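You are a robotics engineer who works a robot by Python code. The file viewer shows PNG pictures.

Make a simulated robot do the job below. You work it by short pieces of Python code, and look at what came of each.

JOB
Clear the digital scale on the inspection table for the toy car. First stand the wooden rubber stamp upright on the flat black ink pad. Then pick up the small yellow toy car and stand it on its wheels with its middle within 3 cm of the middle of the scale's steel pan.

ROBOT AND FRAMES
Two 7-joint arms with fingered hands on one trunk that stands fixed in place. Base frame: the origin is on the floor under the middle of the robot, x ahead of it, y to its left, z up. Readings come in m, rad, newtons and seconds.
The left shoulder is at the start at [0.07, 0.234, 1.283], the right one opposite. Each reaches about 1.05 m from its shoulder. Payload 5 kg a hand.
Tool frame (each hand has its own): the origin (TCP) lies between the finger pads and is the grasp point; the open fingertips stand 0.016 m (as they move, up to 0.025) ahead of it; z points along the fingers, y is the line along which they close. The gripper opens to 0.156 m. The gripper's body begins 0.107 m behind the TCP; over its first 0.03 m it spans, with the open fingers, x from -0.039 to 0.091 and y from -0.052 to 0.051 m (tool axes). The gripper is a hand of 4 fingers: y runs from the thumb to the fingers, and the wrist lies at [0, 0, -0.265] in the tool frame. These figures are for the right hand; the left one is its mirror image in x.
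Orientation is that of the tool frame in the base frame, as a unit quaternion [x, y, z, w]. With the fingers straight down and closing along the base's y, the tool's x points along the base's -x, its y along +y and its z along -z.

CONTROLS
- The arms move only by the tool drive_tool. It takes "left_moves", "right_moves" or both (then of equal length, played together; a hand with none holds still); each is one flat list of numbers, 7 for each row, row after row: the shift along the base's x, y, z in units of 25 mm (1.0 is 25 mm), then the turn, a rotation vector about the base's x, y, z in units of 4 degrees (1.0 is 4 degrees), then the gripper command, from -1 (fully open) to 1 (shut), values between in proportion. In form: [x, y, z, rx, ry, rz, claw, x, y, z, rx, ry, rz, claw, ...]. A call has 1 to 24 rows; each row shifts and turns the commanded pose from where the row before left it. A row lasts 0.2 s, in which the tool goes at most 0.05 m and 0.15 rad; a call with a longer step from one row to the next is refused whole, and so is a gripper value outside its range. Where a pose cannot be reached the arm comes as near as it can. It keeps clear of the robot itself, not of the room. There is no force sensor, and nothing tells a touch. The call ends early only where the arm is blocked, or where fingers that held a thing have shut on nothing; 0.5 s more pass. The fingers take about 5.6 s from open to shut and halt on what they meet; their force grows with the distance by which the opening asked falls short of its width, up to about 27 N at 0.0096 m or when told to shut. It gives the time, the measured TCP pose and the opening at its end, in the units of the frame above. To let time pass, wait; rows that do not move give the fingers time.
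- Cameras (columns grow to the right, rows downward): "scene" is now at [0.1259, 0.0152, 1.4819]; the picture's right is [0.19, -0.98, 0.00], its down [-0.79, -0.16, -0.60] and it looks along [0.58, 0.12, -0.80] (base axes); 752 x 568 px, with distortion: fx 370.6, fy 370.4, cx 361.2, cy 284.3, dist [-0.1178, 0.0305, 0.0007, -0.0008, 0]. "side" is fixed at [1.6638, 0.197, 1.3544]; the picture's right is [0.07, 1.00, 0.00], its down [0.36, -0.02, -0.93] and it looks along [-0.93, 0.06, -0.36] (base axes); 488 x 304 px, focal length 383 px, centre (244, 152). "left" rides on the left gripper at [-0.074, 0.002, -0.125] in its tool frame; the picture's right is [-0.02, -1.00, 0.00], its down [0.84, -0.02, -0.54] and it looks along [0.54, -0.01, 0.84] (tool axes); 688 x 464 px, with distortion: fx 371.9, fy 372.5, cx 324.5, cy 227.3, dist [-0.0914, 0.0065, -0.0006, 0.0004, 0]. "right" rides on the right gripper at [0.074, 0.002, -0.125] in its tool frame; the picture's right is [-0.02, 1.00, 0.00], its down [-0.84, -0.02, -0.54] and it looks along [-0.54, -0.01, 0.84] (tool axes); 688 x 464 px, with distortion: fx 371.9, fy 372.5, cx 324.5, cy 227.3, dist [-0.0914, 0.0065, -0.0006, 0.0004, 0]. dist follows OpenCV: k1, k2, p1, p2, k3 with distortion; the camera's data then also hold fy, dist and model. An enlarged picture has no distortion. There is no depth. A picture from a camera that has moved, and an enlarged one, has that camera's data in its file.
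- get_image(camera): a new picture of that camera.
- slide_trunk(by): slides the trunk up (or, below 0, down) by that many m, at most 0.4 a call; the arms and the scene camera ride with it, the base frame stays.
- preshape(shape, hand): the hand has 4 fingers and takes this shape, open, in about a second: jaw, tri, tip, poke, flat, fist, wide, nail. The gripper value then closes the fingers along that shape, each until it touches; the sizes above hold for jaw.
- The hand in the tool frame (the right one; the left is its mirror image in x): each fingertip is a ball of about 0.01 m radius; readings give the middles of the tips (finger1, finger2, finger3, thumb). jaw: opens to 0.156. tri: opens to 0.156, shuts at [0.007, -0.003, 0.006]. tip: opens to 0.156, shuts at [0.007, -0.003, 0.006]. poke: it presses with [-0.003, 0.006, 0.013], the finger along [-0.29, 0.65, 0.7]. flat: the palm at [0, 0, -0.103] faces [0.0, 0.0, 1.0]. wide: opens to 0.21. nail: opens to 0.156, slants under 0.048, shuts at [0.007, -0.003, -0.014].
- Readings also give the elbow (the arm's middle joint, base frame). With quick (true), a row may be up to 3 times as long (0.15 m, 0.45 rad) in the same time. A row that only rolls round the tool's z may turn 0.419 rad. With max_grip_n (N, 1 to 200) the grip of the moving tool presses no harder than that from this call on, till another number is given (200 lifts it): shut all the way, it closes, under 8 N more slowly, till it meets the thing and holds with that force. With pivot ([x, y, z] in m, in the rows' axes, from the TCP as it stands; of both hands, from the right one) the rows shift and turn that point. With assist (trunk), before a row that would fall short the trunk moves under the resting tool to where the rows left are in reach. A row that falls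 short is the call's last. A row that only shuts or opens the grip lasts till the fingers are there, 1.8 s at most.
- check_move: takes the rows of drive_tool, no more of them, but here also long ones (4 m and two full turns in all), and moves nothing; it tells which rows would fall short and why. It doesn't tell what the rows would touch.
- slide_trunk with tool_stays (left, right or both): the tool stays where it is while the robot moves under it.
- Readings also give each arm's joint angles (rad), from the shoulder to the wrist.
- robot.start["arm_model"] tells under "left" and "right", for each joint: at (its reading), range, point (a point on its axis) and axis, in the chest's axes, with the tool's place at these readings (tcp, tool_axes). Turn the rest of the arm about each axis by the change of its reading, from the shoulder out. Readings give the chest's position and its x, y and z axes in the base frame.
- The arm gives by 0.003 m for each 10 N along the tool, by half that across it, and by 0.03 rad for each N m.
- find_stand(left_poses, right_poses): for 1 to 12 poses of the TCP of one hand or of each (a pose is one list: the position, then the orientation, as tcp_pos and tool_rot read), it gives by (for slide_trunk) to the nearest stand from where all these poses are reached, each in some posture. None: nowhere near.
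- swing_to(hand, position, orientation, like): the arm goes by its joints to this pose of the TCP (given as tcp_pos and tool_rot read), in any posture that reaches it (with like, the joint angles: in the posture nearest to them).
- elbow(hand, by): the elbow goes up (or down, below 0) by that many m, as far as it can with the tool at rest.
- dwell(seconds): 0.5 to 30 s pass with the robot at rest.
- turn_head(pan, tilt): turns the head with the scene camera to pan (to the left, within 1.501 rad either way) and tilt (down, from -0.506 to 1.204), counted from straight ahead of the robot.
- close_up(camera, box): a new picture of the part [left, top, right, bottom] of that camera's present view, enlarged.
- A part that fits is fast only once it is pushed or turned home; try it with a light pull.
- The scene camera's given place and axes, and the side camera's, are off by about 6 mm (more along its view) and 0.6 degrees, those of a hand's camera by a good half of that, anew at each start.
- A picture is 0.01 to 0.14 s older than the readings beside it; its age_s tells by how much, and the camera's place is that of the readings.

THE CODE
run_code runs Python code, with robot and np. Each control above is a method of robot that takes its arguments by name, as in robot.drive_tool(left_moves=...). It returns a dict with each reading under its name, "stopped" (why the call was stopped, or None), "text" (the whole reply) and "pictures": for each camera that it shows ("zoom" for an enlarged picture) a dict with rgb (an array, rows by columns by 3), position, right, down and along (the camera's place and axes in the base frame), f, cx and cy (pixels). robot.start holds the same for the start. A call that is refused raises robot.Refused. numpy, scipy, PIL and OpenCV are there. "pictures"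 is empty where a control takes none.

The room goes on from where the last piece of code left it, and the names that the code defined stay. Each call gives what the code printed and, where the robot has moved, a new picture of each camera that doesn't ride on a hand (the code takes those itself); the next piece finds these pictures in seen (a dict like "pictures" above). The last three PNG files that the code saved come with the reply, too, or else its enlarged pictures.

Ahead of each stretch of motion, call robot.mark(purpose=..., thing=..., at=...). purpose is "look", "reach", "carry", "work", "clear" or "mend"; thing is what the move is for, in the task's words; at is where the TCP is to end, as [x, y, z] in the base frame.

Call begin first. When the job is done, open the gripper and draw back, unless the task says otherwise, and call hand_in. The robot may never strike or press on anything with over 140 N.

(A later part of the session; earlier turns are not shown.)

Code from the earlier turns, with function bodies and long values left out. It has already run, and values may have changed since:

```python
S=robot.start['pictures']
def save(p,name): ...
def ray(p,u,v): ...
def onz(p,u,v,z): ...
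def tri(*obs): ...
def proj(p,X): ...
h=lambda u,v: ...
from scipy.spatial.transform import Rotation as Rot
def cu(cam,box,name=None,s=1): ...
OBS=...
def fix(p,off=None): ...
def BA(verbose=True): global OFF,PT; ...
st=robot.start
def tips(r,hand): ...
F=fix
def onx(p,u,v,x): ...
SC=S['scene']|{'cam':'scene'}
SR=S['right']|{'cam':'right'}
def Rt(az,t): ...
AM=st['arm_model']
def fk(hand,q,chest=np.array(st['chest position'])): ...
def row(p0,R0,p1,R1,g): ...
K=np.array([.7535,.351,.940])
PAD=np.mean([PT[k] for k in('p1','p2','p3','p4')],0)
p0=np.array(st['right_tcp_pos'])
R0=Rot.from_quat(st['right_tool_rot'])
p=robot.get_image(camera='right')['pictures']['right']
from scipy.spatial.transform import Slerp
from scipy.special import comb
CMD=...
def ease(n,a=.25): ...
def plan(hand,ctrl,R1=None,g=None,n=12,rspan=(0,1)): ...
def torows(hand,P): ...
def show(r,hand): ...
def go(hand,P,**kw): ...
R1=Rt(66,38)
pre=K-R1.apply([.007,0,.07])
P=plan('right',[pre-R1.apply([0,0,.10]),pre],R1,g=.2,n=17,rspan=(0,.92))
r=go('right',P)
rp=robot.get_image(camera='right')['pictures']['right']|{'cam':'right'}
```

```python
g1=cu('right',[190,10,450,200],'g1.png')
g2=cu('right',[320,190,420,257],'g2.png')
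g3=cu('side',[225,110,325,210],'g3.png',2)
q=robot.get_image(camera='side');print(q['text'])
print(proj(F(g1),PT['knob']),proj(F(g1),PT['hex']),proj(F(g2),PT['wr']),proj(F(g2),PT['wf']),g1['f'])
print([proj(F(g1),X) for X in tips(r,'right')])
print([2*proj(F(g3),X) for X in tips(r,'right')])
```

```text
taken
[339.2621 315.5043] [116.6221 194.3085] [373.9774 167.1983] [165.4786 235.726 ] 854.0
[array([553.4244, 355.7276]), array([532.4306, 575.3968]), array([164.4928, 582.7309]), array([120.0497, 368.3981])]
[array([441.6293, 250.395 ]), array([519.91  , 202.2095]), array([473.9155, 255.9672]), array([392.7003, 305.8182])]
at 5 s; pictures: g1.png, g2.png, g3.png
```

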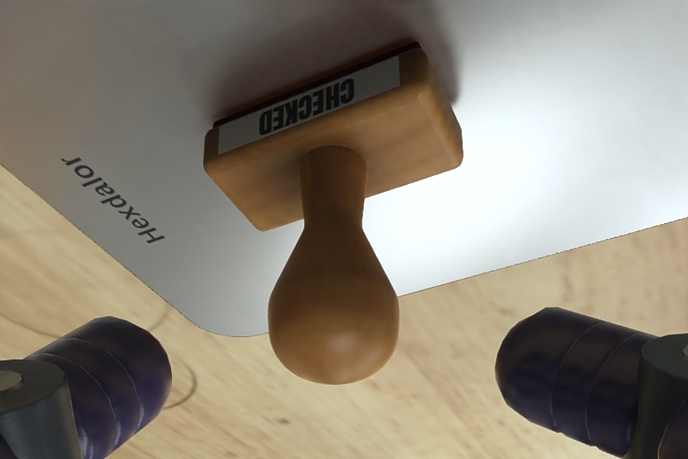

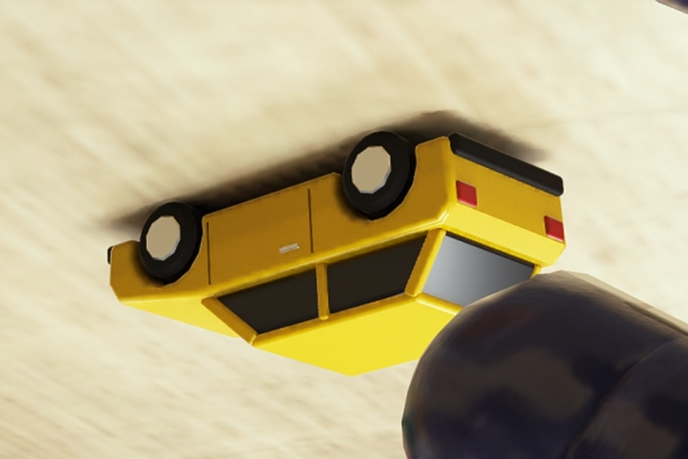

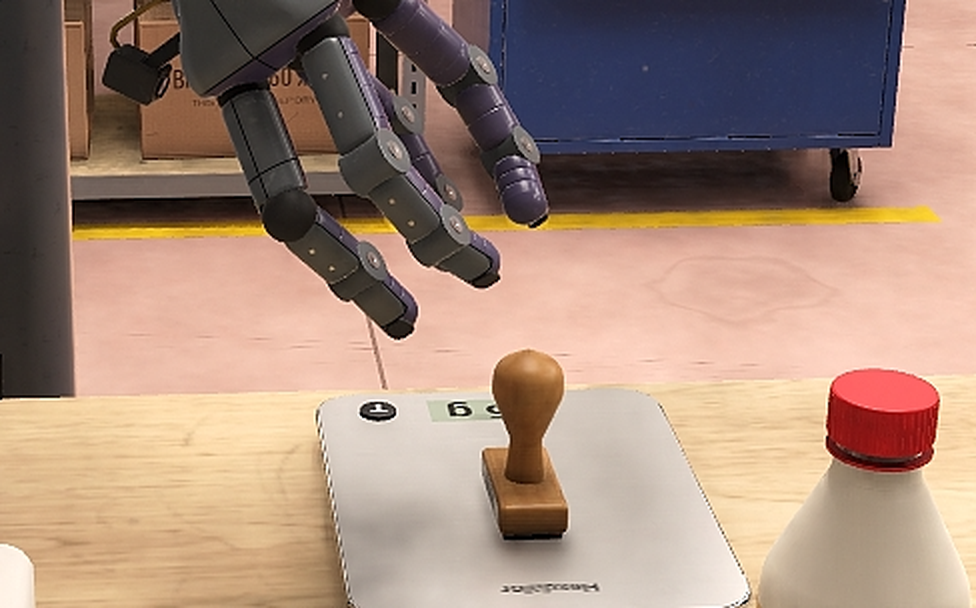

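```python
OBS['knob'].append((g1,334,319));OBS['hex'].append((g1,111,199))
OBS['wr'].append((g2,370,169));OBS['wf'].append((g2,162,238))
BA()
K=PT['knob'].copy();K[2]-=.001
PIN=np.array([.022,-.0005,.005])
G=K-R1.apply(PIN)
print(K,G)
P=plan('right',[G-R1.apply([0,0,.03]),G],n=7)
r=go('right',P)
rp=robot.get_image(camera='right')['pictures']['right']|{'cam':'right'};save(rp,'r.png')
g3=cu('side',[235,130,325,210],'g3.png',2)
g4=cu('scene',[225,150,335,235],'g4.png')
print(tips(r,'right'), tips(r,'right')[[0,3]].mean(0)-K)
```

```text
cost 15.21558164068997 74 1.7979596389900223
scene [ 0.0006 -0.0028 -0.0049  0.004  -0.0017 -0.0034]
side [-0.0042 -0.0011 -0.0108  0.0035 -0.0027 -0.0033]
left [ 0.0007 -0.001  -0.0015  0.0013  0.0007  0.0001]
right [ 0.0023 -0.0017 -0.0044 -0.0013  0.001  -0.0007]
c1 [0.7137 0.0166 0.8601] [0.0009 0.0007 0.0009]
c2 [ 0.7225 -0.1106  0.8601] [0.001  0.0008 0.0009]
c3 [ 0.6463 -0.1158  0.8602] [0.001  0.0008 0.0009]
c4 [0.6375 0.0111 0.8602] [0.0008 0.0007 0.0009]
d1 [0.6381 0.381  0.8787] [0.0006 0.0008 0.0008]
d2 [0.6379 0.3205 0.8789] [0.0006 0.0007 0.0008]
d3 [0.6618 0.3814 0.8788] [0.0007 0.0009 0.0008]
d4 [0.6619 0.3209 0.8789] [0.0008 0.0008 0.0008]
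T [0.6505 0.2959 0.8814] [0.0006 0.0007 0.0009]
hex [0.8264 0.3509 0.8789] [0.0008 0.0009 0.0008]
knob [0.7538 0.3507 0.9403] [0.0007 0.0009 0.0008]
p1 [ 0.9283 -0.0673  0.8735] [0.0013 0.0011 0.0011]
p2 [ 0.9384 -0.1663  0.8735] [0.0014 0.0012 0.0011]
p3 [ 0.9973 -0.1605  0.8736] [0.0015 0.0012 0.0011]
p4 [ 0.9874 -0.0615  0.8735] [0.0014 0.0012 0.0011]
wr [0.8154 0.6579 0.8694] [0.0007 0.0012 0.0008]
wf [0.8689 0.6775 0.8694] [0.0008 0.0013 0.0008]
[0.7538 0.3507 0.9393] [0.7591 0.364  0.9568]
stopped None t 6.8
tcp_pos [0.7596, 0.363, 0.9559]
tool_rot [-0.514, 0.794, 0.177, 0.273]
width 0.0617
fingertips [[0.0221, 0.0409, 0.006], [-0.0228, 0.0413, 0.006], [-0.0217, -0.0402, 0.0062], [0.0219, -0.0413, 0.0067]]
joint angles [1.332, -0.342, -1.466, 0.66, 1.41, -0.852, -1.772]
elbow [0.382, -0.0855, 1.2098]
chest [0.0, -0.0005, 1.2822]
err [ 0.0005 -0.001  -0.0009] [-0.022   0.0369 -0.1571]
[[0.7167 0.3672 0.9376]
 [0.7308 0.3997 0.9652]
 [0.8048 0.3656 0.9643]
 [0.7919 0.3341 0.9371]] [ 0.0005 -0.0001 -0.0019]
at 7 s; pictures: scene, side, r.png, g3.png, g4.png
```

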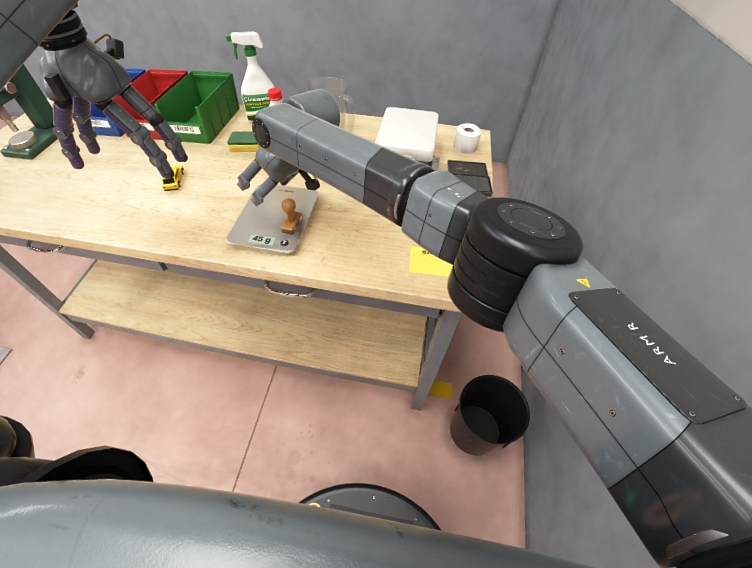

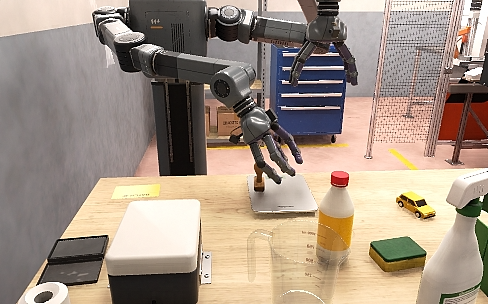

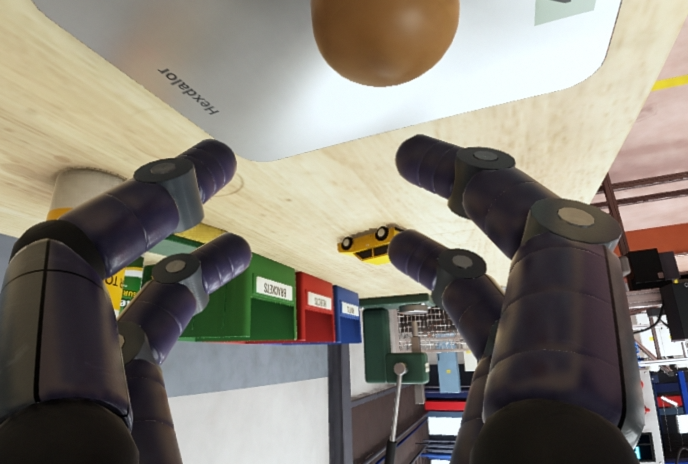

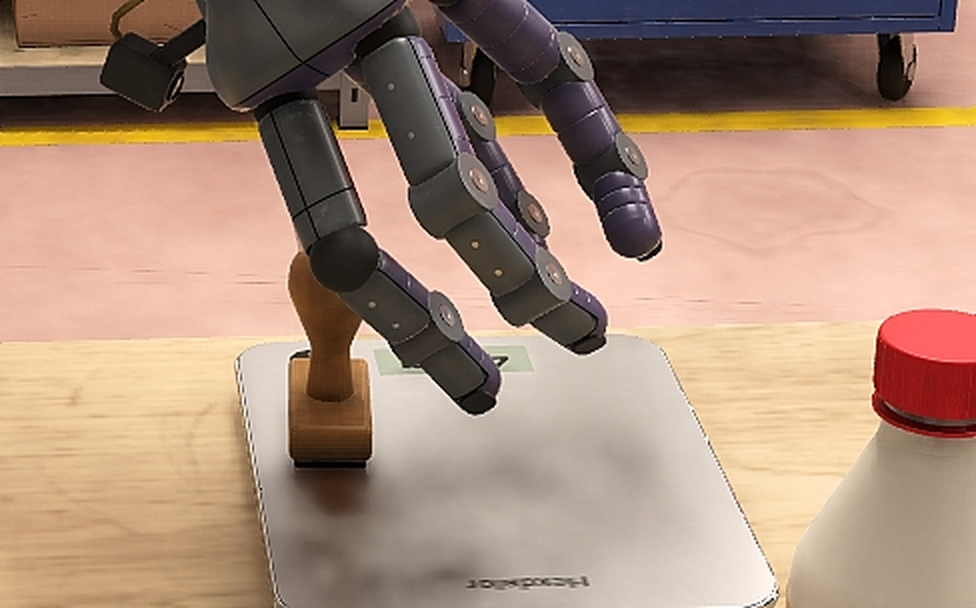

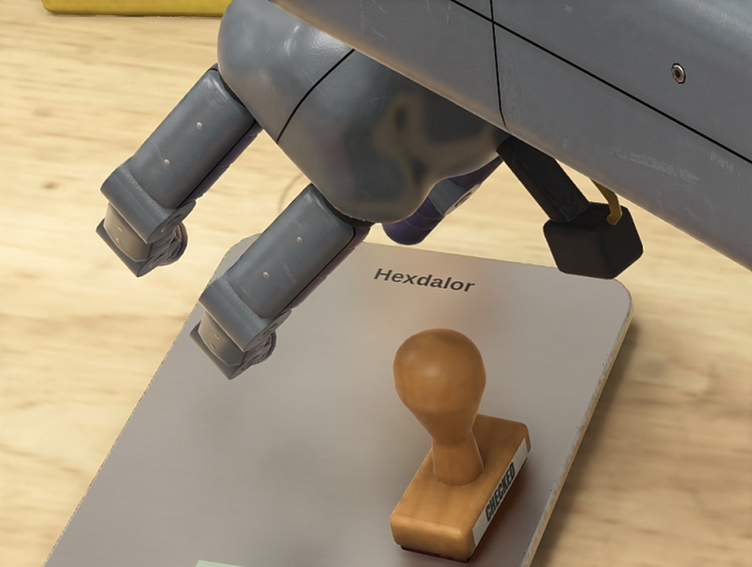

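```python
print('knob',tri((F(g4),439,371),(F(g3),*h(328,286)),(F(rp),385,14)),tri((F(g4),439,371),(F(g3),*h(328,286))))
print('knob on z',onz(F(g4),439,371,.9403),onz(F(rp),385,14,.9403))
zs=PT['hex'][2]
print('bottom',[onz(F(g4),u,v,zs) for u,v in [(402,549),(466,565)]],[onz(F(g3),*h(u,v),zs) for u,v in [(294,467),(366,467)]])
print('hex',tri((F(g4),424,280),(F(g3),*h(528,584)),(F(rp),188,91)))
g5=cu('scene',[255,185,325,245],'g5.png')
g6=cu('side',[230,155,300,200],'g6.png',2)
g7=cu('right',[270,0,500,150],'g7.png')
```

```text
knob (array([0.7107, 0.2967, 0.9396]), [0.0006, 0.0023, 0.0019]) (array([0.7107, 0.296 , 0.9389]), [0.0014, 0.0014])
knob on z [0.7097 0.2969 0.9403] [0.7108 0.2986 0.9403]
bottom [array([0.6813, 0.3116, 0.8789]), array([0.6783, 0.2866, 0.8789])] [array([0.7369, 0.2808, 0.8789]), array([0.7385, 0.3067, 0.8789])]
hex (array([0.827 , 0.3512, 0.879 ]), [0.0011, 0.0002, 0.001])
at 7 s; pictures: g5.png, g6.png, g7.png
```

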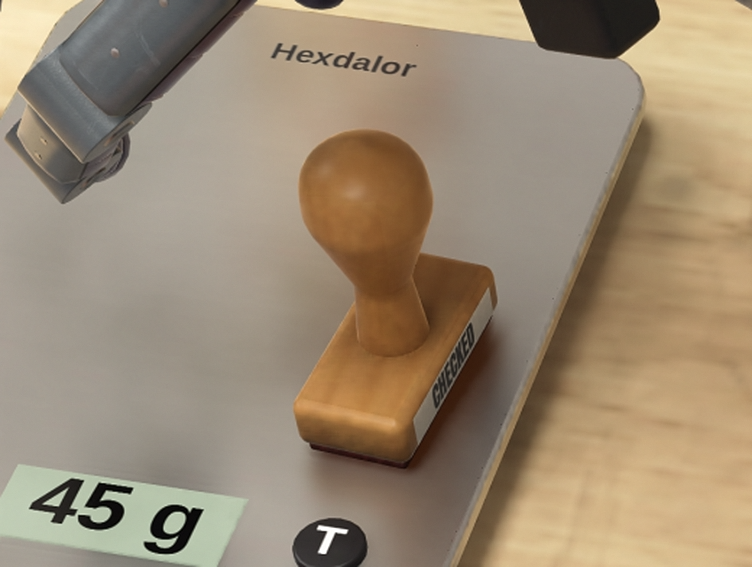

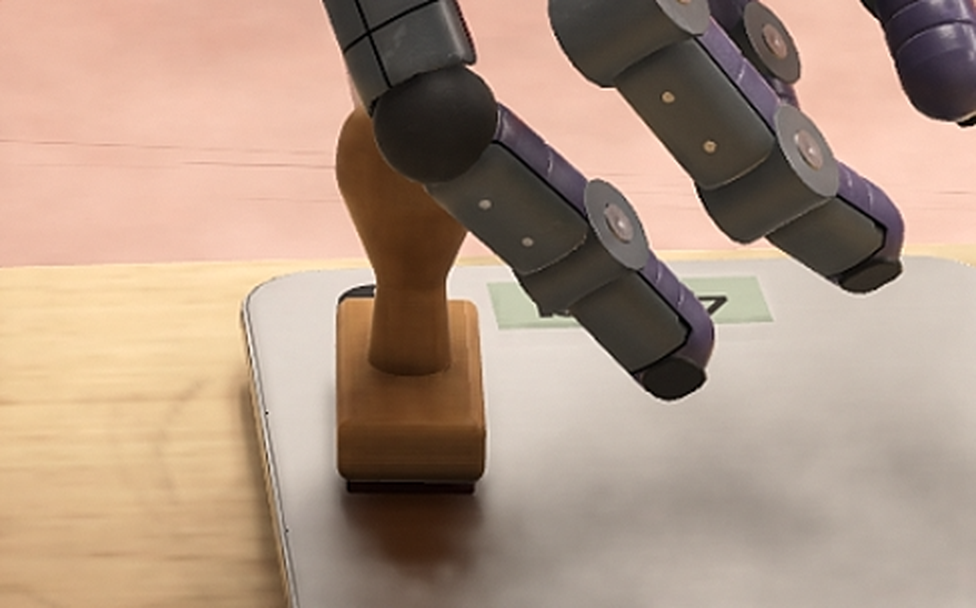

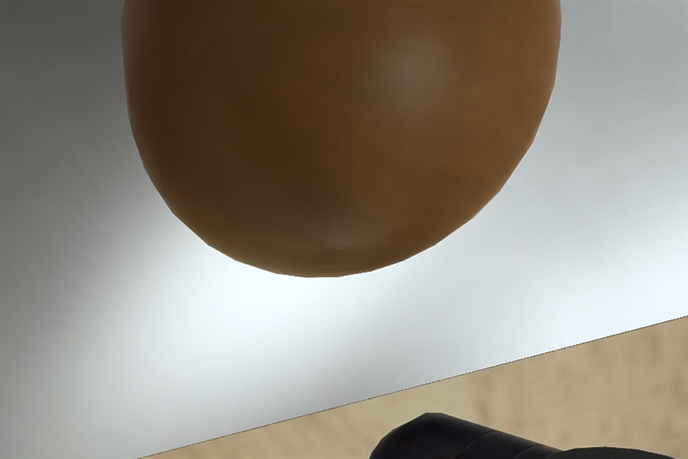

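```python
print(onz(F(g5),366,193,.9403),tri((F(g5),366,193),(F(g6),*h(404,160)),(F(rp),385,14)))
K=np.array([.7099,.2974,.9393]);PIN=np.array([.022,0,.006])
G=K-R1.apply(PIN)
robot.mark(purpose='mend',thing='wooden rubber stamp',at=G.tolist())
fw=np.array([np.cos(np.radians(66)),np.sin(np.radians(66)),0])
r=go('right',plan('right',[G+fw*.035,G],g=.32,n=7))
rp=robot.get_image(camera='right')['pictures']['right']|{'cam':'right'};save(rp,'r.png')
g3=cu('side',[215,130,305,210],'g3.png',2)
g4=cu('scene',[235,160,345,245],'g4.png')
print(tips(r,'right'), tips(r,'right')[[0,3]].mean(0)-K)
```

```text
[0.7091 0.2964 0.9403] (array([0.7099, 0.296 , 0.9408]), [0.001, 0.0017, 0.0017])
stopped None t 8.7
tcp_pos [0.7146, 0.3111, 0.955]
tool_rot [-0.514, 0.794, 0.176, 0.273]
width 0.0502
fingertips [[0.0228, 0.0353, 0.006], [-0.0217, 0.0354, 0.0063], [-0.0224, -0.0339, 0.0067], [0.0225, -0.0353, 0.0059]]
joint angles [1.314, -0.003, -1.541, 1.213, 1.26, -0.85, -1.477]
elbow [0.4079, -0.1988, 1.1965]
chest [0.0004, -0.0003, 1.2833]
err [-0.0008  0.0012 -0.0026] [-0.1128 -0.0221 -0.1884]
[[0.6766 0.3125 0.9362]
 [0.6909 0.3448 0.9633]
 [0.7544 0.3171 0.9635]
 [0.741  0.2837 0.9366]] [-0.0011  0.0007 -0.0029]
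at 9 s; pictures: scene, side, r.png, g3.png, g4.png
```

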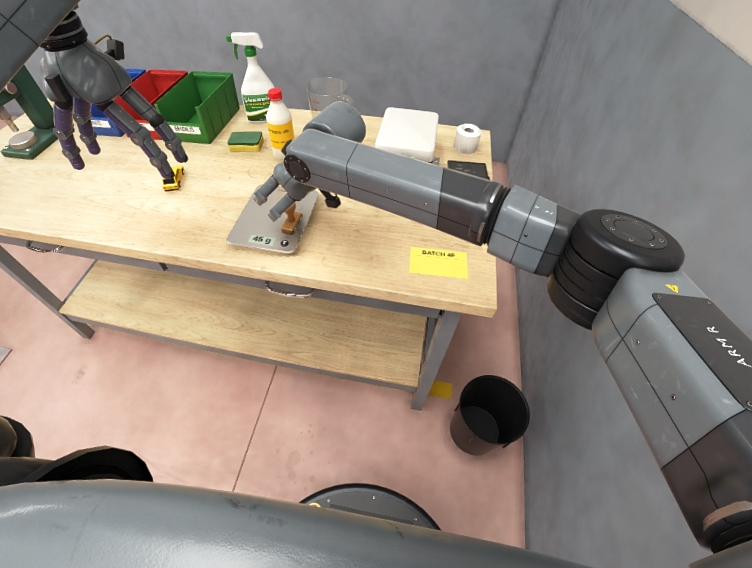

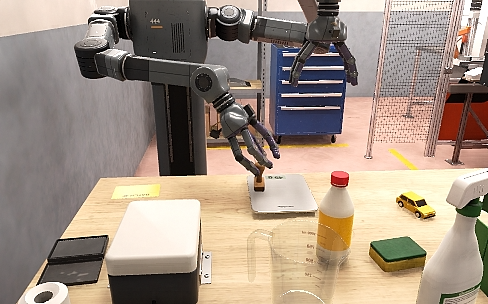

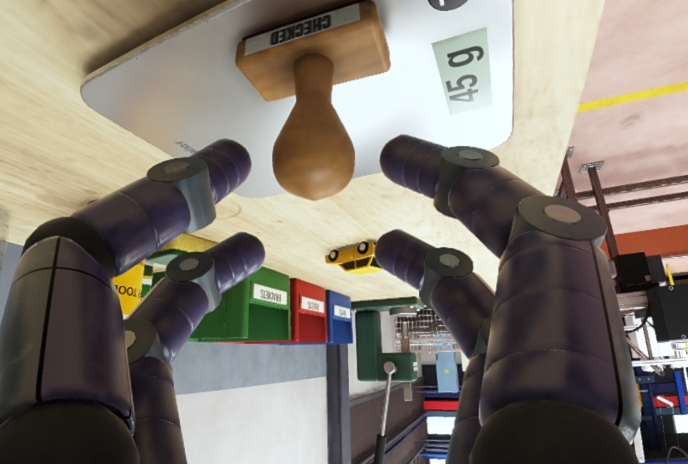

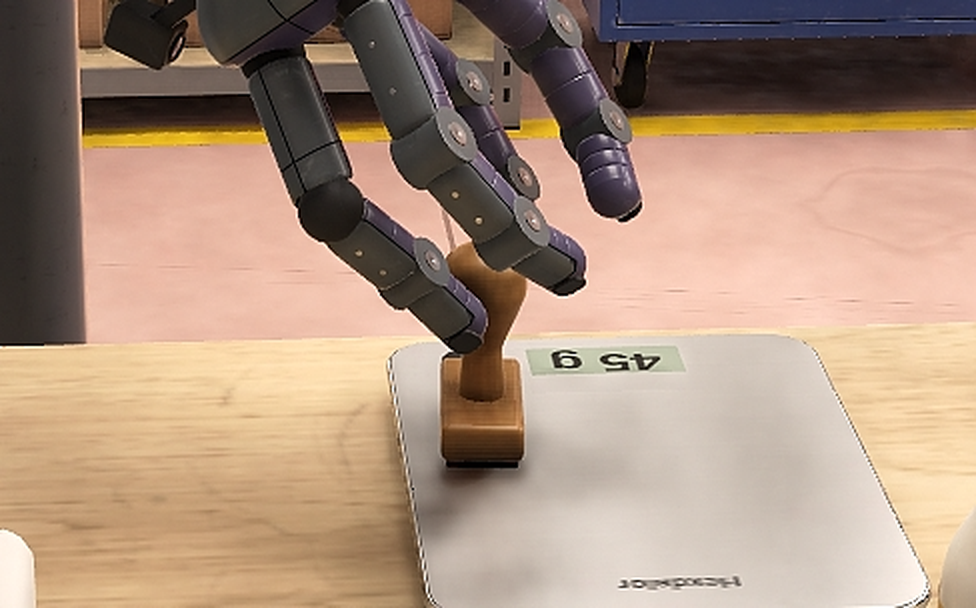

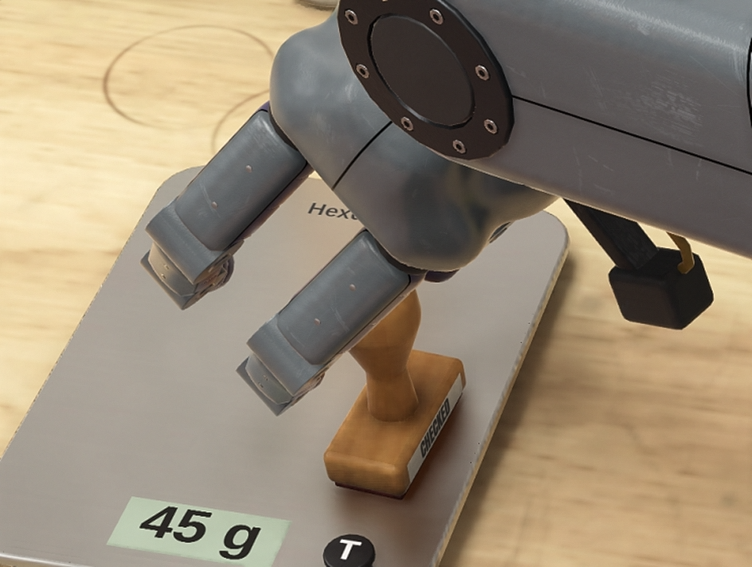

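```python
Kc=np.array([.7099,.2970,.9403])
print(proj(F(rp),Kc),[proj(F(rp),X) for X in tips(r,'right')])
print(2*proj(F(g3),Kc),[2*proj(F(g3),X) for X in tips(r,'right')])
print([proj(F(rp),PT[k]) for k in ('d1','d2','d3','d4')])
g1=cu('right',[170,0,520,230],'g1.png')
print(proj(F(g1),Kc),[proj(F(g1),X) for X in tips(r,'right')],g1['f'],g1['position'],rp['position'])
print([proj(F(g1),PT[k]) for k in ('d1','d2','d3','d4')])
```

```text
[312.4281 162.2874] [array([408.0112, 151.8306]), array([398.5217, 245.3093]), array([245.303, 248.859]), array([225.5297, 156.7886])]
[485.5462 279.3426] [array([517.6776, 252.9813]), array([611.1969, 198.0086]), array([557.6351, 267.474 ]), array([456.8202, 325.0399])]
[array([493.4537, 104.2911]), array([487.3885,  24.5676]), array([451.0474, 115.0843]), array([431.9371,  42.1307])]
[279.5852 329.9405] [array([457.8046, 309.841 ]), array([439.5209, 483.825 ]), array([154.6948, 490.4515]), array([116.9496, 318.8399])] 688.4 [0.6573 0.1887 1.0095] [0.6573 0.1887 1.0095]
[array([624.0009, 216.4141]), array([617.9114,  57.8871]), array([540.6339, 239.1696]), array([507.0174,  97.5968])]
at 9 s; pictures: g1.png
```

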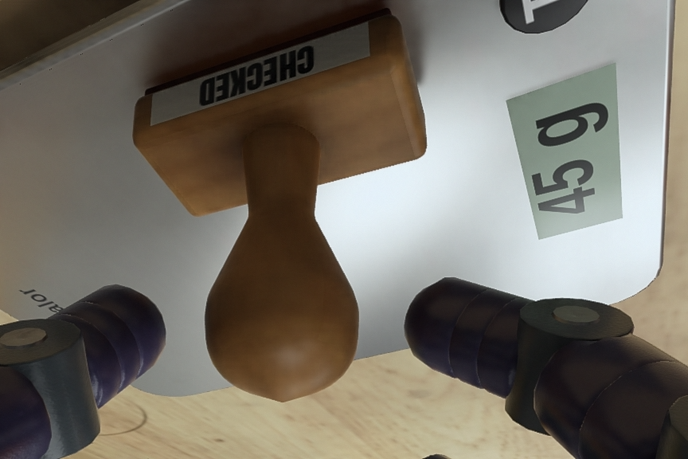

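```python
robot.mark(purpose='reach',thing='wooden rubber stamp',at=G.tolist())
p0,R0,g0=CMD['right']
r=go('right',[(p0,R0,1.)],max_grip_n=8)
rp=robot.get_image(camera='right')['pictures']['right']|{'cam':'right'};save(rp,'r.png')
g3=cu('side',[215,130,305,210],'g3.png',2)
g4=cu('scene',[235,170,345,255],'g4.png')
```

```text
stopped None t 11.8
tcp_pos [0.7155, 0.31, 0.9568]
tool_rot [-0.515, 0.793, 0.177, 0.273]
width 0.015
fingertips [[0.0219, 0.024, 0.0059], [-0.0223, 0.0075, 0.0057], [-0.0221, -0.0068, 0.0055], [0.0223, -0.0203, 0.0064]]
joint angles [1.314, -0.002, -1.539, 1.213, 1.262, -0.85, -1.478]
elbow [0.4079, -0.1988, 1.1965]
chest [0.0003, -0.0006, 1.2833]
err [ 0.0001  0.0001 -0.0008] [-0.0329 -0.0147 -0.0072]
at 12 s; pictures: scene, side, r.png, g3.png, g4.png
```

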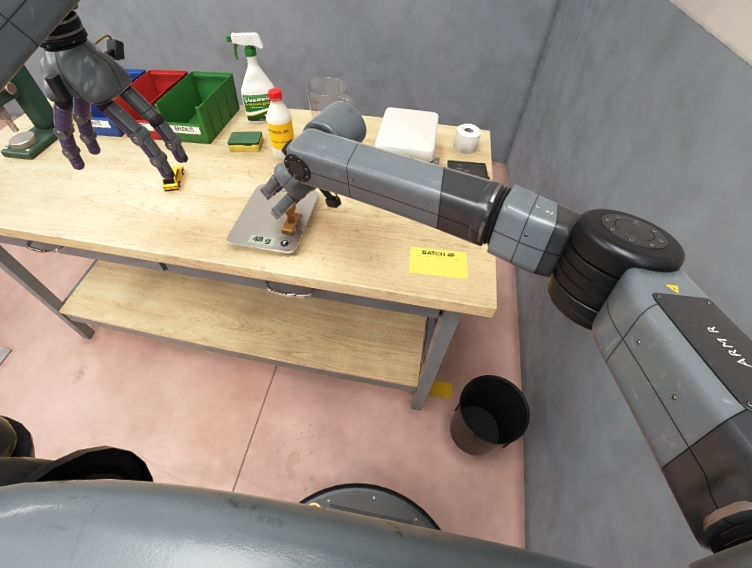

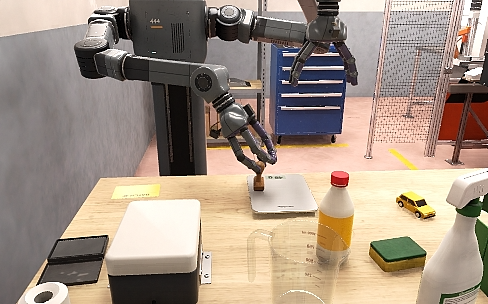

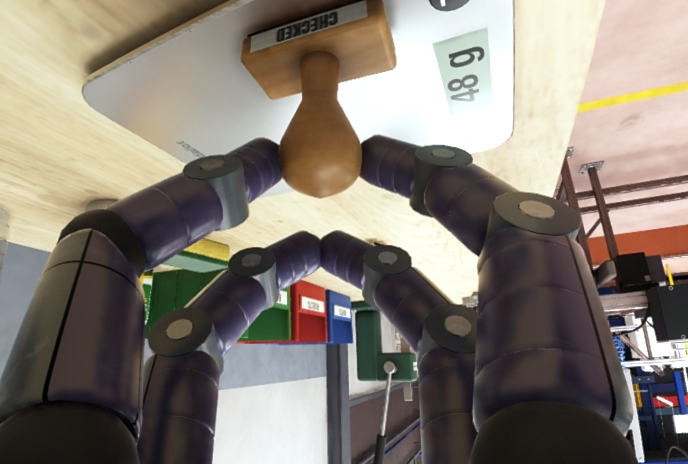

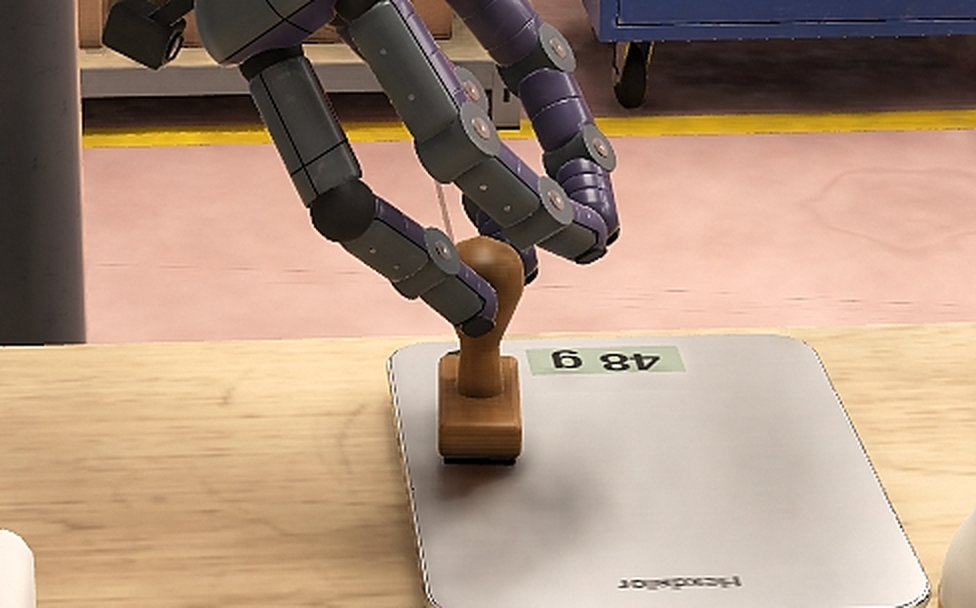

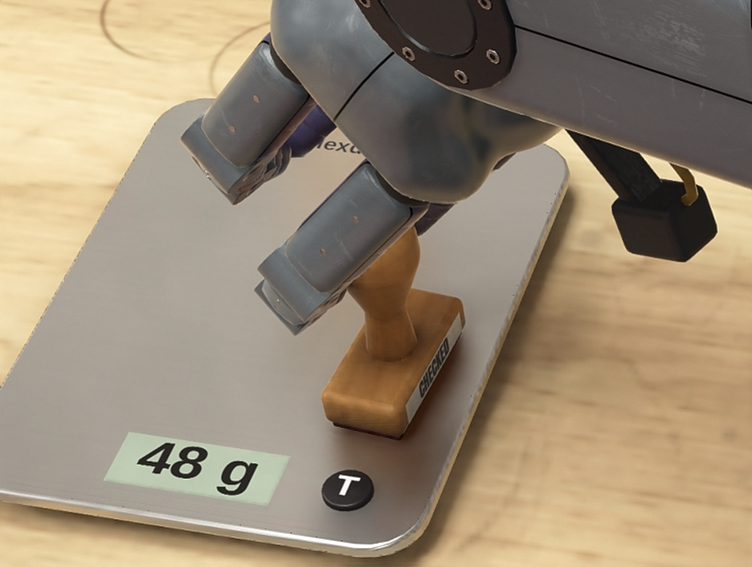

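```python
rp_grasp=rp
PAD=np.mean([PT[k] for k in('p1','p2','p3','p4')],0)
R2=Rt(-12.9,38)
G2=PAD+[0,0,.9393-.8789]-R2.apply([.022,.001,.006]);print(PAD,G2)
W=[tuple(CMD['right'][:2]),(G+[0,0,.05],R1),(G2+[-.02,0,.10],R2),(G2+[0,0,.04],R2),(G2,R2)]
txt=robot.check_move(right_moves=sum([row(*W[i],*W[i+1],1) for i in range(len(W)-1)],[]))['text'];print(txt)
robot.mark(purpose='carry',thing='wooden rubber stamp',at=G2.tolist())
r=go('right',plan('right',[G+[0,0,.04]],n=5))
rp=robot.get_image(camera='right')['pictures']['right']|{'cam':'right'};save(rp,'r.png')
g3=cu('side',[215,120,305,200],'g3.png',2)
g4=cu('side',[20,185,220,304],'g4.png')
```

```text
[ 0.9629 -0.1139  0.8735] [ 0.9759 -0.1179  0.9522]
every row is in reach
right fingertips at the last pose, as now bent (base frame): [[0.968, -0.091, 0.934], [0.998, -0.114, 0.961], [0.995, -0.129, 0.961], [0.958, -0.134, 0.934]]
stopped None t 13.3
tcp_pos [0.7161, 0.3108, 0.9977]
tool_rot [-0.515, 0.793, 0.177, 0.273]
width 0.0153
fingertips [[0.0219, 0.024, 0.0059], [-0.0223, 0.0075, 0.0057], [-0.022, -0.0067, 0.0059], [0.0223, -0.0203, 0.0064]]
joint angles [1.372, 0.009, -1.518, 1.25, 1.297, -0.895, -1.461]
elbow [0.4164, -0.2032, 1.2134]
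chest [0.0007, 0.0001, 1.2831]
err [0.0007 0.0009 0.0001] [-0.0329 -0.0147 -0.0072]
at 13 s; pictures: scene, side, r.png, g3.png, g4.png
```

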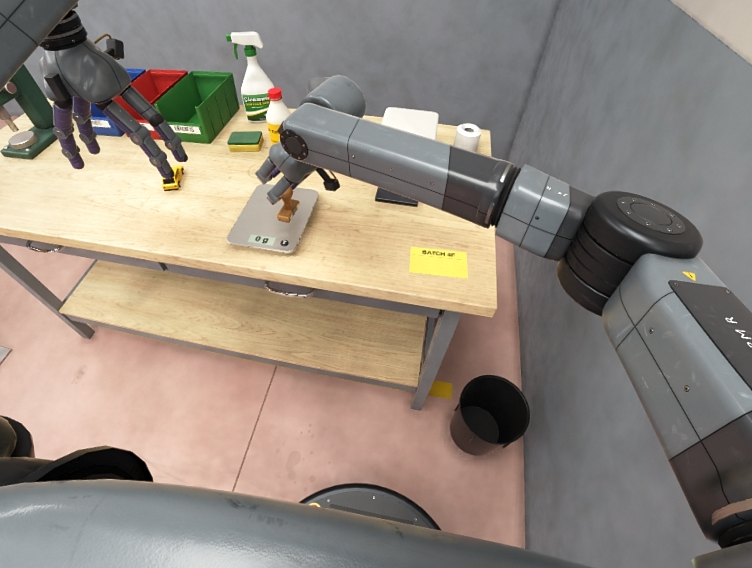

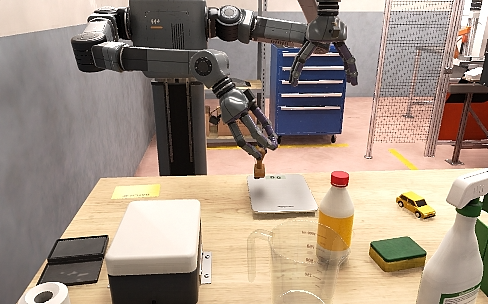

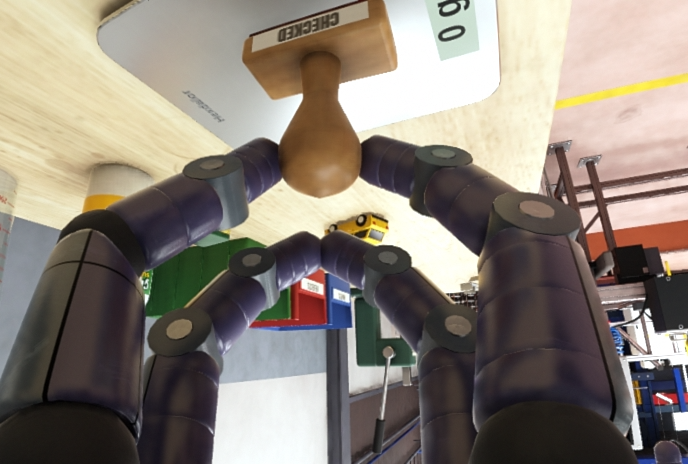

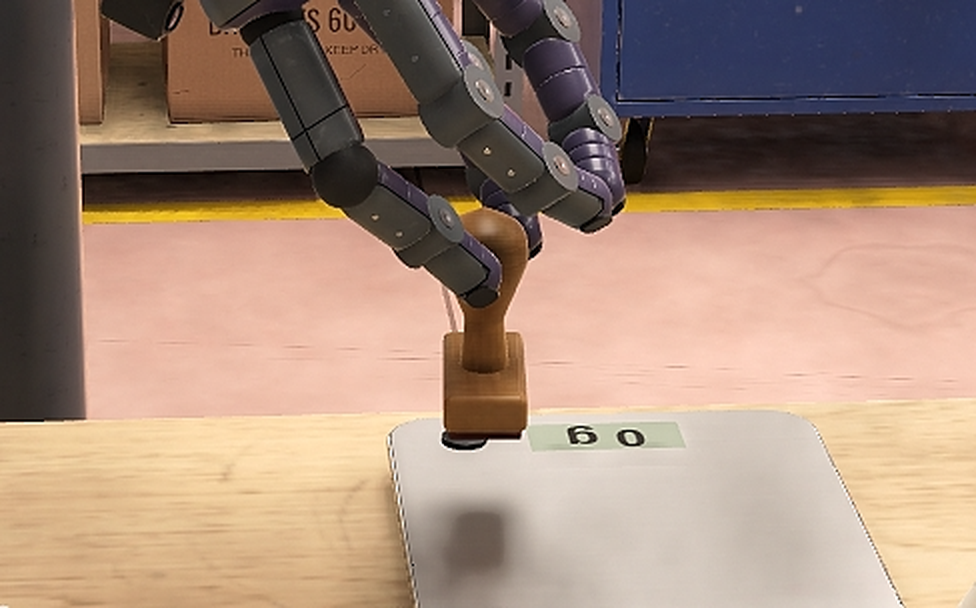

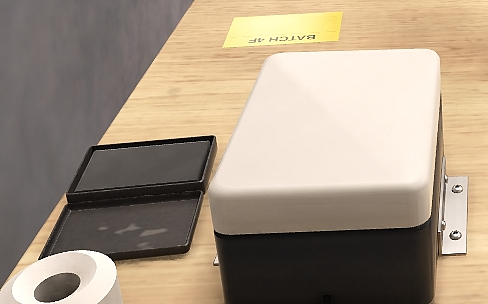

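```python
P=plan('right',[[.73,.24,1.09],[.79,-.11,1.11],[.96,-.125,1.07],G2+[0,0,.025]],R2,n=20)
print(np.array([p for p,_,_ in P])[::2])
txt=robot.check_move(right_moves=torows('right',P))['text'];print(txt)
assert txt.startswith('every row')
r=go('right',P)
rp=robot.get_image(camera='right')['pictures']['right']|{'cam':'right'};save(rp,'r.png')
g3=cu('side',[15,185,145,285],'g3.png',2)
g4=cu('scene',[410,115,530,210],'g4.png')
```

```text
[[ 0.716   0.3074  1.0006]
 [ 0.7207  0.2838  1.0207]
 [ 0.7334  0.2282  1.047 ]
 [ 0.7545  0.1551  1.0667]
 [ 0.7819  0.0821  1.0774]
 [ 0.817   0.0119  1.0801]
 [ 0.862  -0.052   1.0729]
 [ 0.918  -0.1011  1.0494]
 [ 0.9624 -0.1184  1.0096]
 [ 0.9752 -0.1182  0.981 ]]
every row is in reach
right fingertips at the last pose, as now bent (base frame): [[0.968, -0.091, 0.959], [0.998, -0.114, 0.986], [0.995, -0.128, 0.986], [0.958, -0.134, 0.959]]
stopped None t 17.7
tcp_pos [0.9754, -0.1174, 0.9767]
tool_rot [0.104, 0.94, -0.039, 0.322]
width 0.0153
fingertips [[0.0219, 0.024, 0.0059], [-0.0223, 0.0075, 0.0057], [-0.022, -0.0067, 0.0059], [0.0223, -0.0203, 0.0064]]
joint angles [1.381, 0.119, -1.552, 0.707, 0.892, -1.016, -0.555]
elbow [0.4174, -0.2416, 1.2143]
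chest [0.0007, -0.0002, 1.2828]
err [-0.0005  0.0005 -0.0005] [-0.3232  0.2184  0.148 ]
at 18 s; pictures: scene, side, r.png, g3.png, g4.png
```

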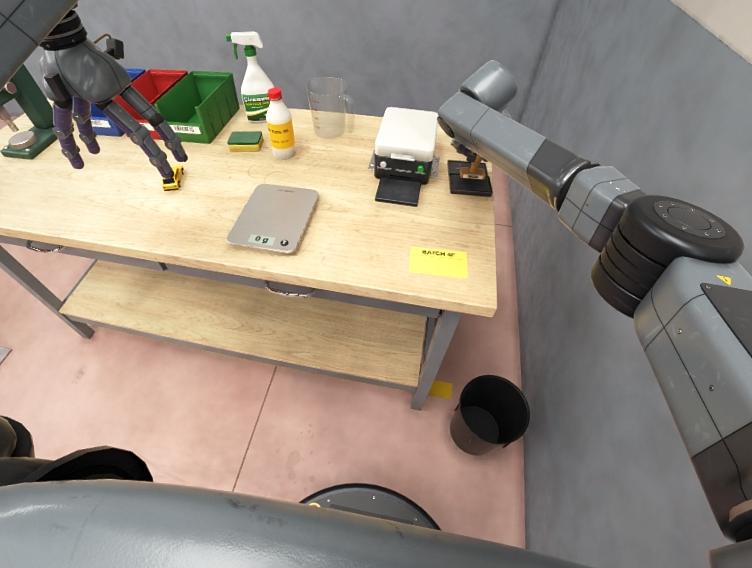

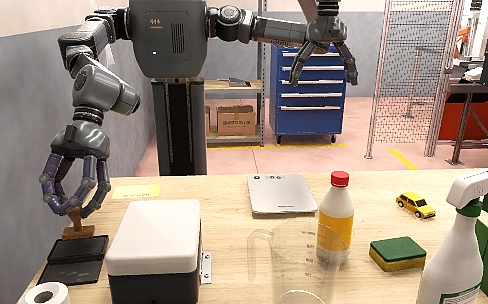

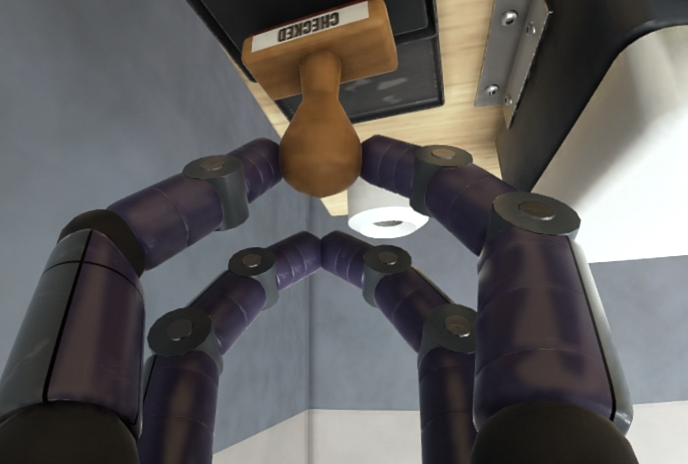

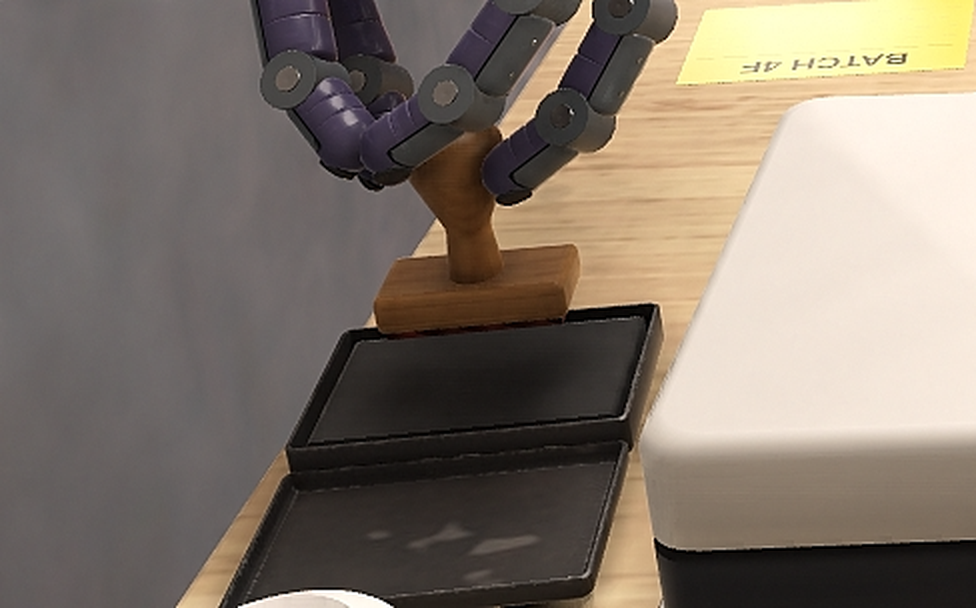

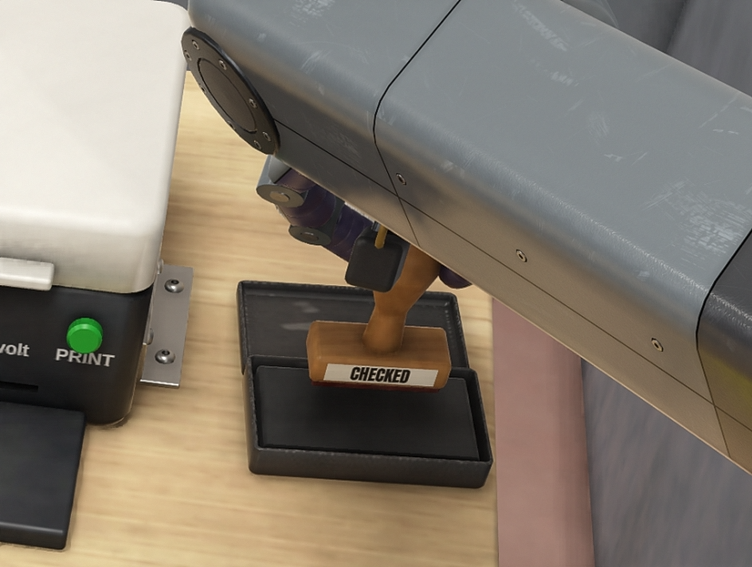

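```python
print('pad',[tri((F(g4),*a),(F(g3),*h(*b))) for a,b in [((262,446),(643,316)),((476,458),(358,342)),((466,379),(307,444)),((257,366),(620,415))]])
print('neck foot',tri((F(g4),383,340),(F(g3),*h(476,271))))
print('label',tri((F(g4),323,379),(F(rp),368,1)),tri((F(g4),434,386),(F(rp),252,37)))
for z in (.896,.8985,.901):
    print(z,[onz(F(g4),u,v,z) for u,v in [(313,385),(441,393)]],[onz(F(g3),*h(u,v),z) for u,v in [(386,339),(562,323)]])
```

```text
pad [(array([ 0.9277, -0.0679,  0.8733]), [0.0009, 0.0009]), (array([ 0.9386, -0.1658,  0.8734]), [0.0007, 0.0007]), (array([ 0.9976, -0.161 ,  0.8732]), [0.0, 0.0]), (array([ 0.9875, -0.061 ,  0.8732]), [0.0005, 0.0005])]
neck foot (array([ 0.9599, -0.1118,  0.9149]), [0.0002, 0.0002])
label (array([ 0.944 , -0.0886,  0.9016]), [0.0004, 0.0004]) (array([ 0.9476, -0.1385,  0.9031]), [0.0005, 0.0005])
0.896 [array([ 0.9465, -0.0849,  0.896 ]), array([ 0.9523, -0.1431,  0.896 ])] [array([ 0.9712, -0.141 ,  0.896 ]), array([ 0.965 , -0.0836,  0.896 ])]
0.8985 [array([ 0.9431, -0.0844,  0.8985]), array([ 0.9488, -0.1424,  0.8985])] [array([ 0.975 , -0.1392,  0.8985]), array([ 0.9688, -0.0821,  0.8985])]
0.901 [array([ 0.9396, -0.084 ,  0.901 ]), array([ 0.9453, -0.1417,  0.901 ])] [array([ 0.9787, -0.1374,  0.901 ]), array([ 0.9726, -0.0806,  0.901 ])]
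at 18 s; pictures: none, as the robot has not moved
```

```python
G2b=G2+[.003,-.002,-.0005]
robot.mark(purpose='carry',thing='wooden rubber stamp',at=G2b.tolist())
r=go('right',plan('right',[G2b+[0,0,.012],G2b],n=7))
rp=robot.get_image(camera='right')['pictures']['right']|{'cam':'right'};save(rp,'r.png')
g3=cu('side',[15,185,145,285],'g3.png',2)
g4=cu('scene',[410,115,530,210],'g4.png')
```

```text
stopped None t 19.4
tcp_pos [0.9785, -0.1179, 0.9529]
tool_rot [0.104, 0.94, -0.038, 0.323]
width 0.0154
fingertips [[0.0218, 0.0248, 0.0053], [-0.0223, 0.0075, 0.0057], [-0.022, -0.0067, 0.0059], [0.0223, -0.0203, 0.0064]]
joint angles [1.351, 0.073, -1.559, 0.616, 0.892, -0.963, -0.576]
elbow [0.4134, -0.2251, 1.2077]
chest [0.0003, 0.0001, 1.2829]
err [-0.0004  0.002   0.0012] [-0.2276  0.0986  0.1892]
at 19 s; pictures: scene, side, r.png, g3.png, g4.png
```

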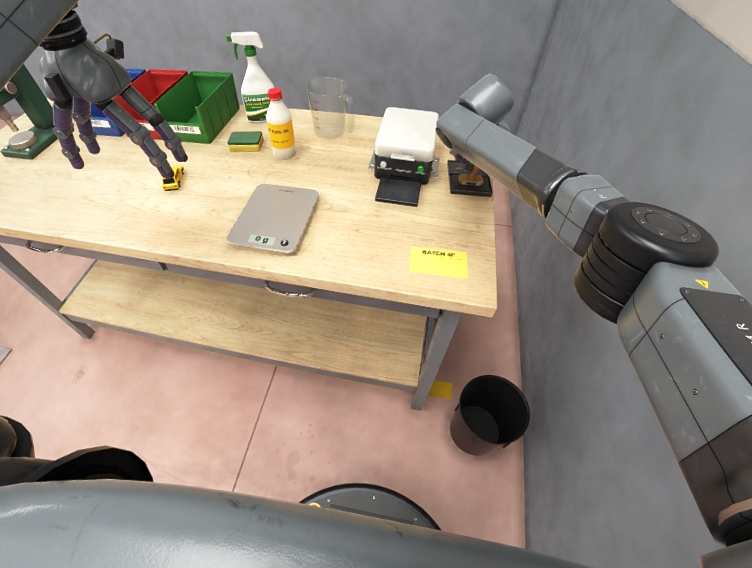

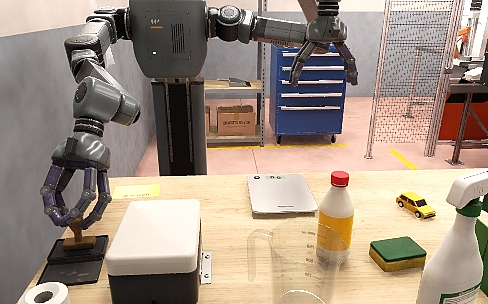

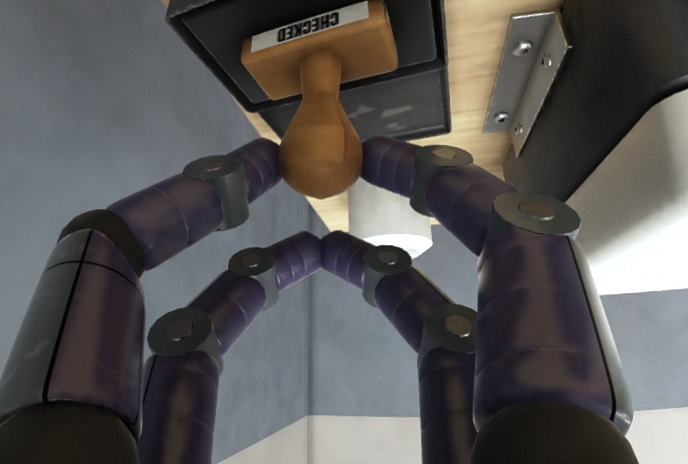

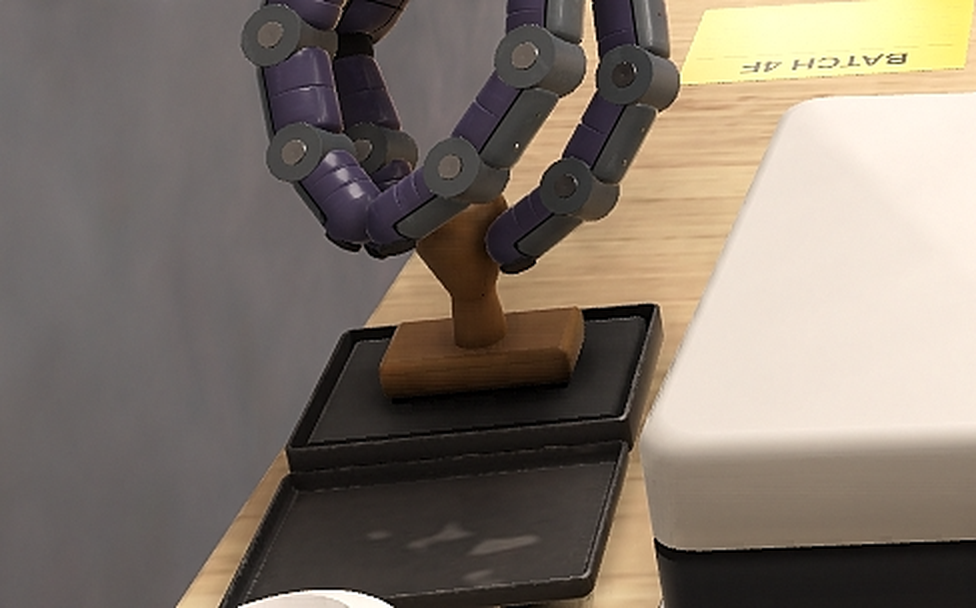

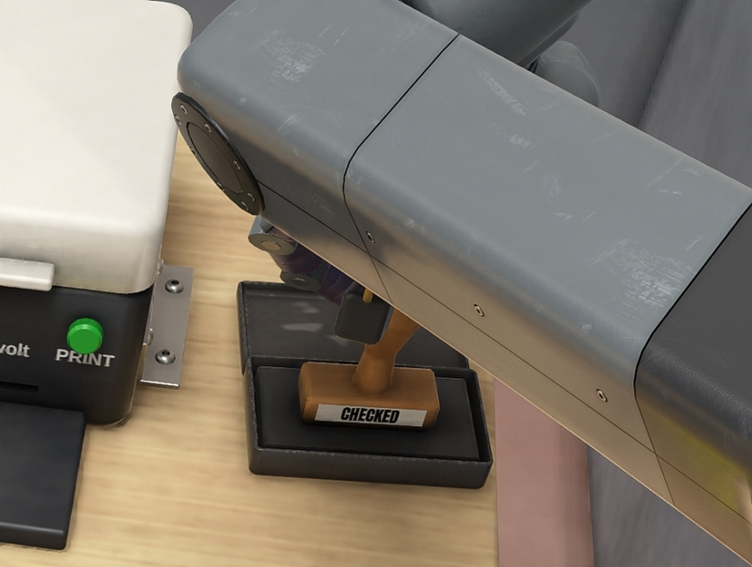

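```python
away=G2b+[-.12,-.01,.13]
robot.mark(purpose='clear',thing='wooden rubber stamp',at=away.tolist())
p0,R0,g0=CMD['right']
r=go('right',[(p0,R0,.25)])
ft=np.array(r['right_fingertips'])
assert ft[0,1]>.033 and ft[3,1]<-.033
r=go('right',plan('right',[G2b+[-.025,.005,.06],away],n=8))
g3=cu('side',[15,185,145,285],'g3.png',2)
c1=cu('side',[385,180,450,225],'c1.png',2)
c2=cu('scene',[140,140,210,205],'c2.png')
```

```text
stopped None t 20.7
tcp_pos [0.9786, -0.1189, 0.9505]
tool_rot [0.104, 0.94, -0.039, 0.321]
width 0.0589
fingertips [[0.0232, 0.0414, 0.0067], [-0.0217, 0.038, 0.0078], [-0.0221, -0.0394, 0.0057], [0.0217, -0.0384, 0.0061]]
joint angles [1.351, 0.072, -1.559, 0.614, 0.892, -0.963, -0.574]
elbow [0.4134, -0.2251, 1.2077]
chest [0.0007, -0.0, 1.2828]
err [-0.0003  0.001  -0.0012] [-0.3111  0.3262  0.1438]
stopped None t 22.7
tcp_pos [0.8602, -0.1275, 1.0829]
tool_rot [0.106, 0.939, -0.036, 0.324]
width 0.0589
fingertips [[0.0216, 0.0387, 0.0072], [-0.0217, 0.038, 0.0078], [-0.0221, -0.0394, 0.0057], [0.0217, -0.0384, 0.0061]]
joint angles [1.459, 0.545, -1.497, 1.506, 0.852, -1.34, -0.318]
elbow [0.386, -0.3862, 1.2495]
chest [0.0007, -0.0, 1.2828]
err [0.0013 0.0024 0.0012] [ 0.0455 -0.0789  0.0401]
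at 23 s; pictures: scene, side, g3.png, c1.png, c2.png
```

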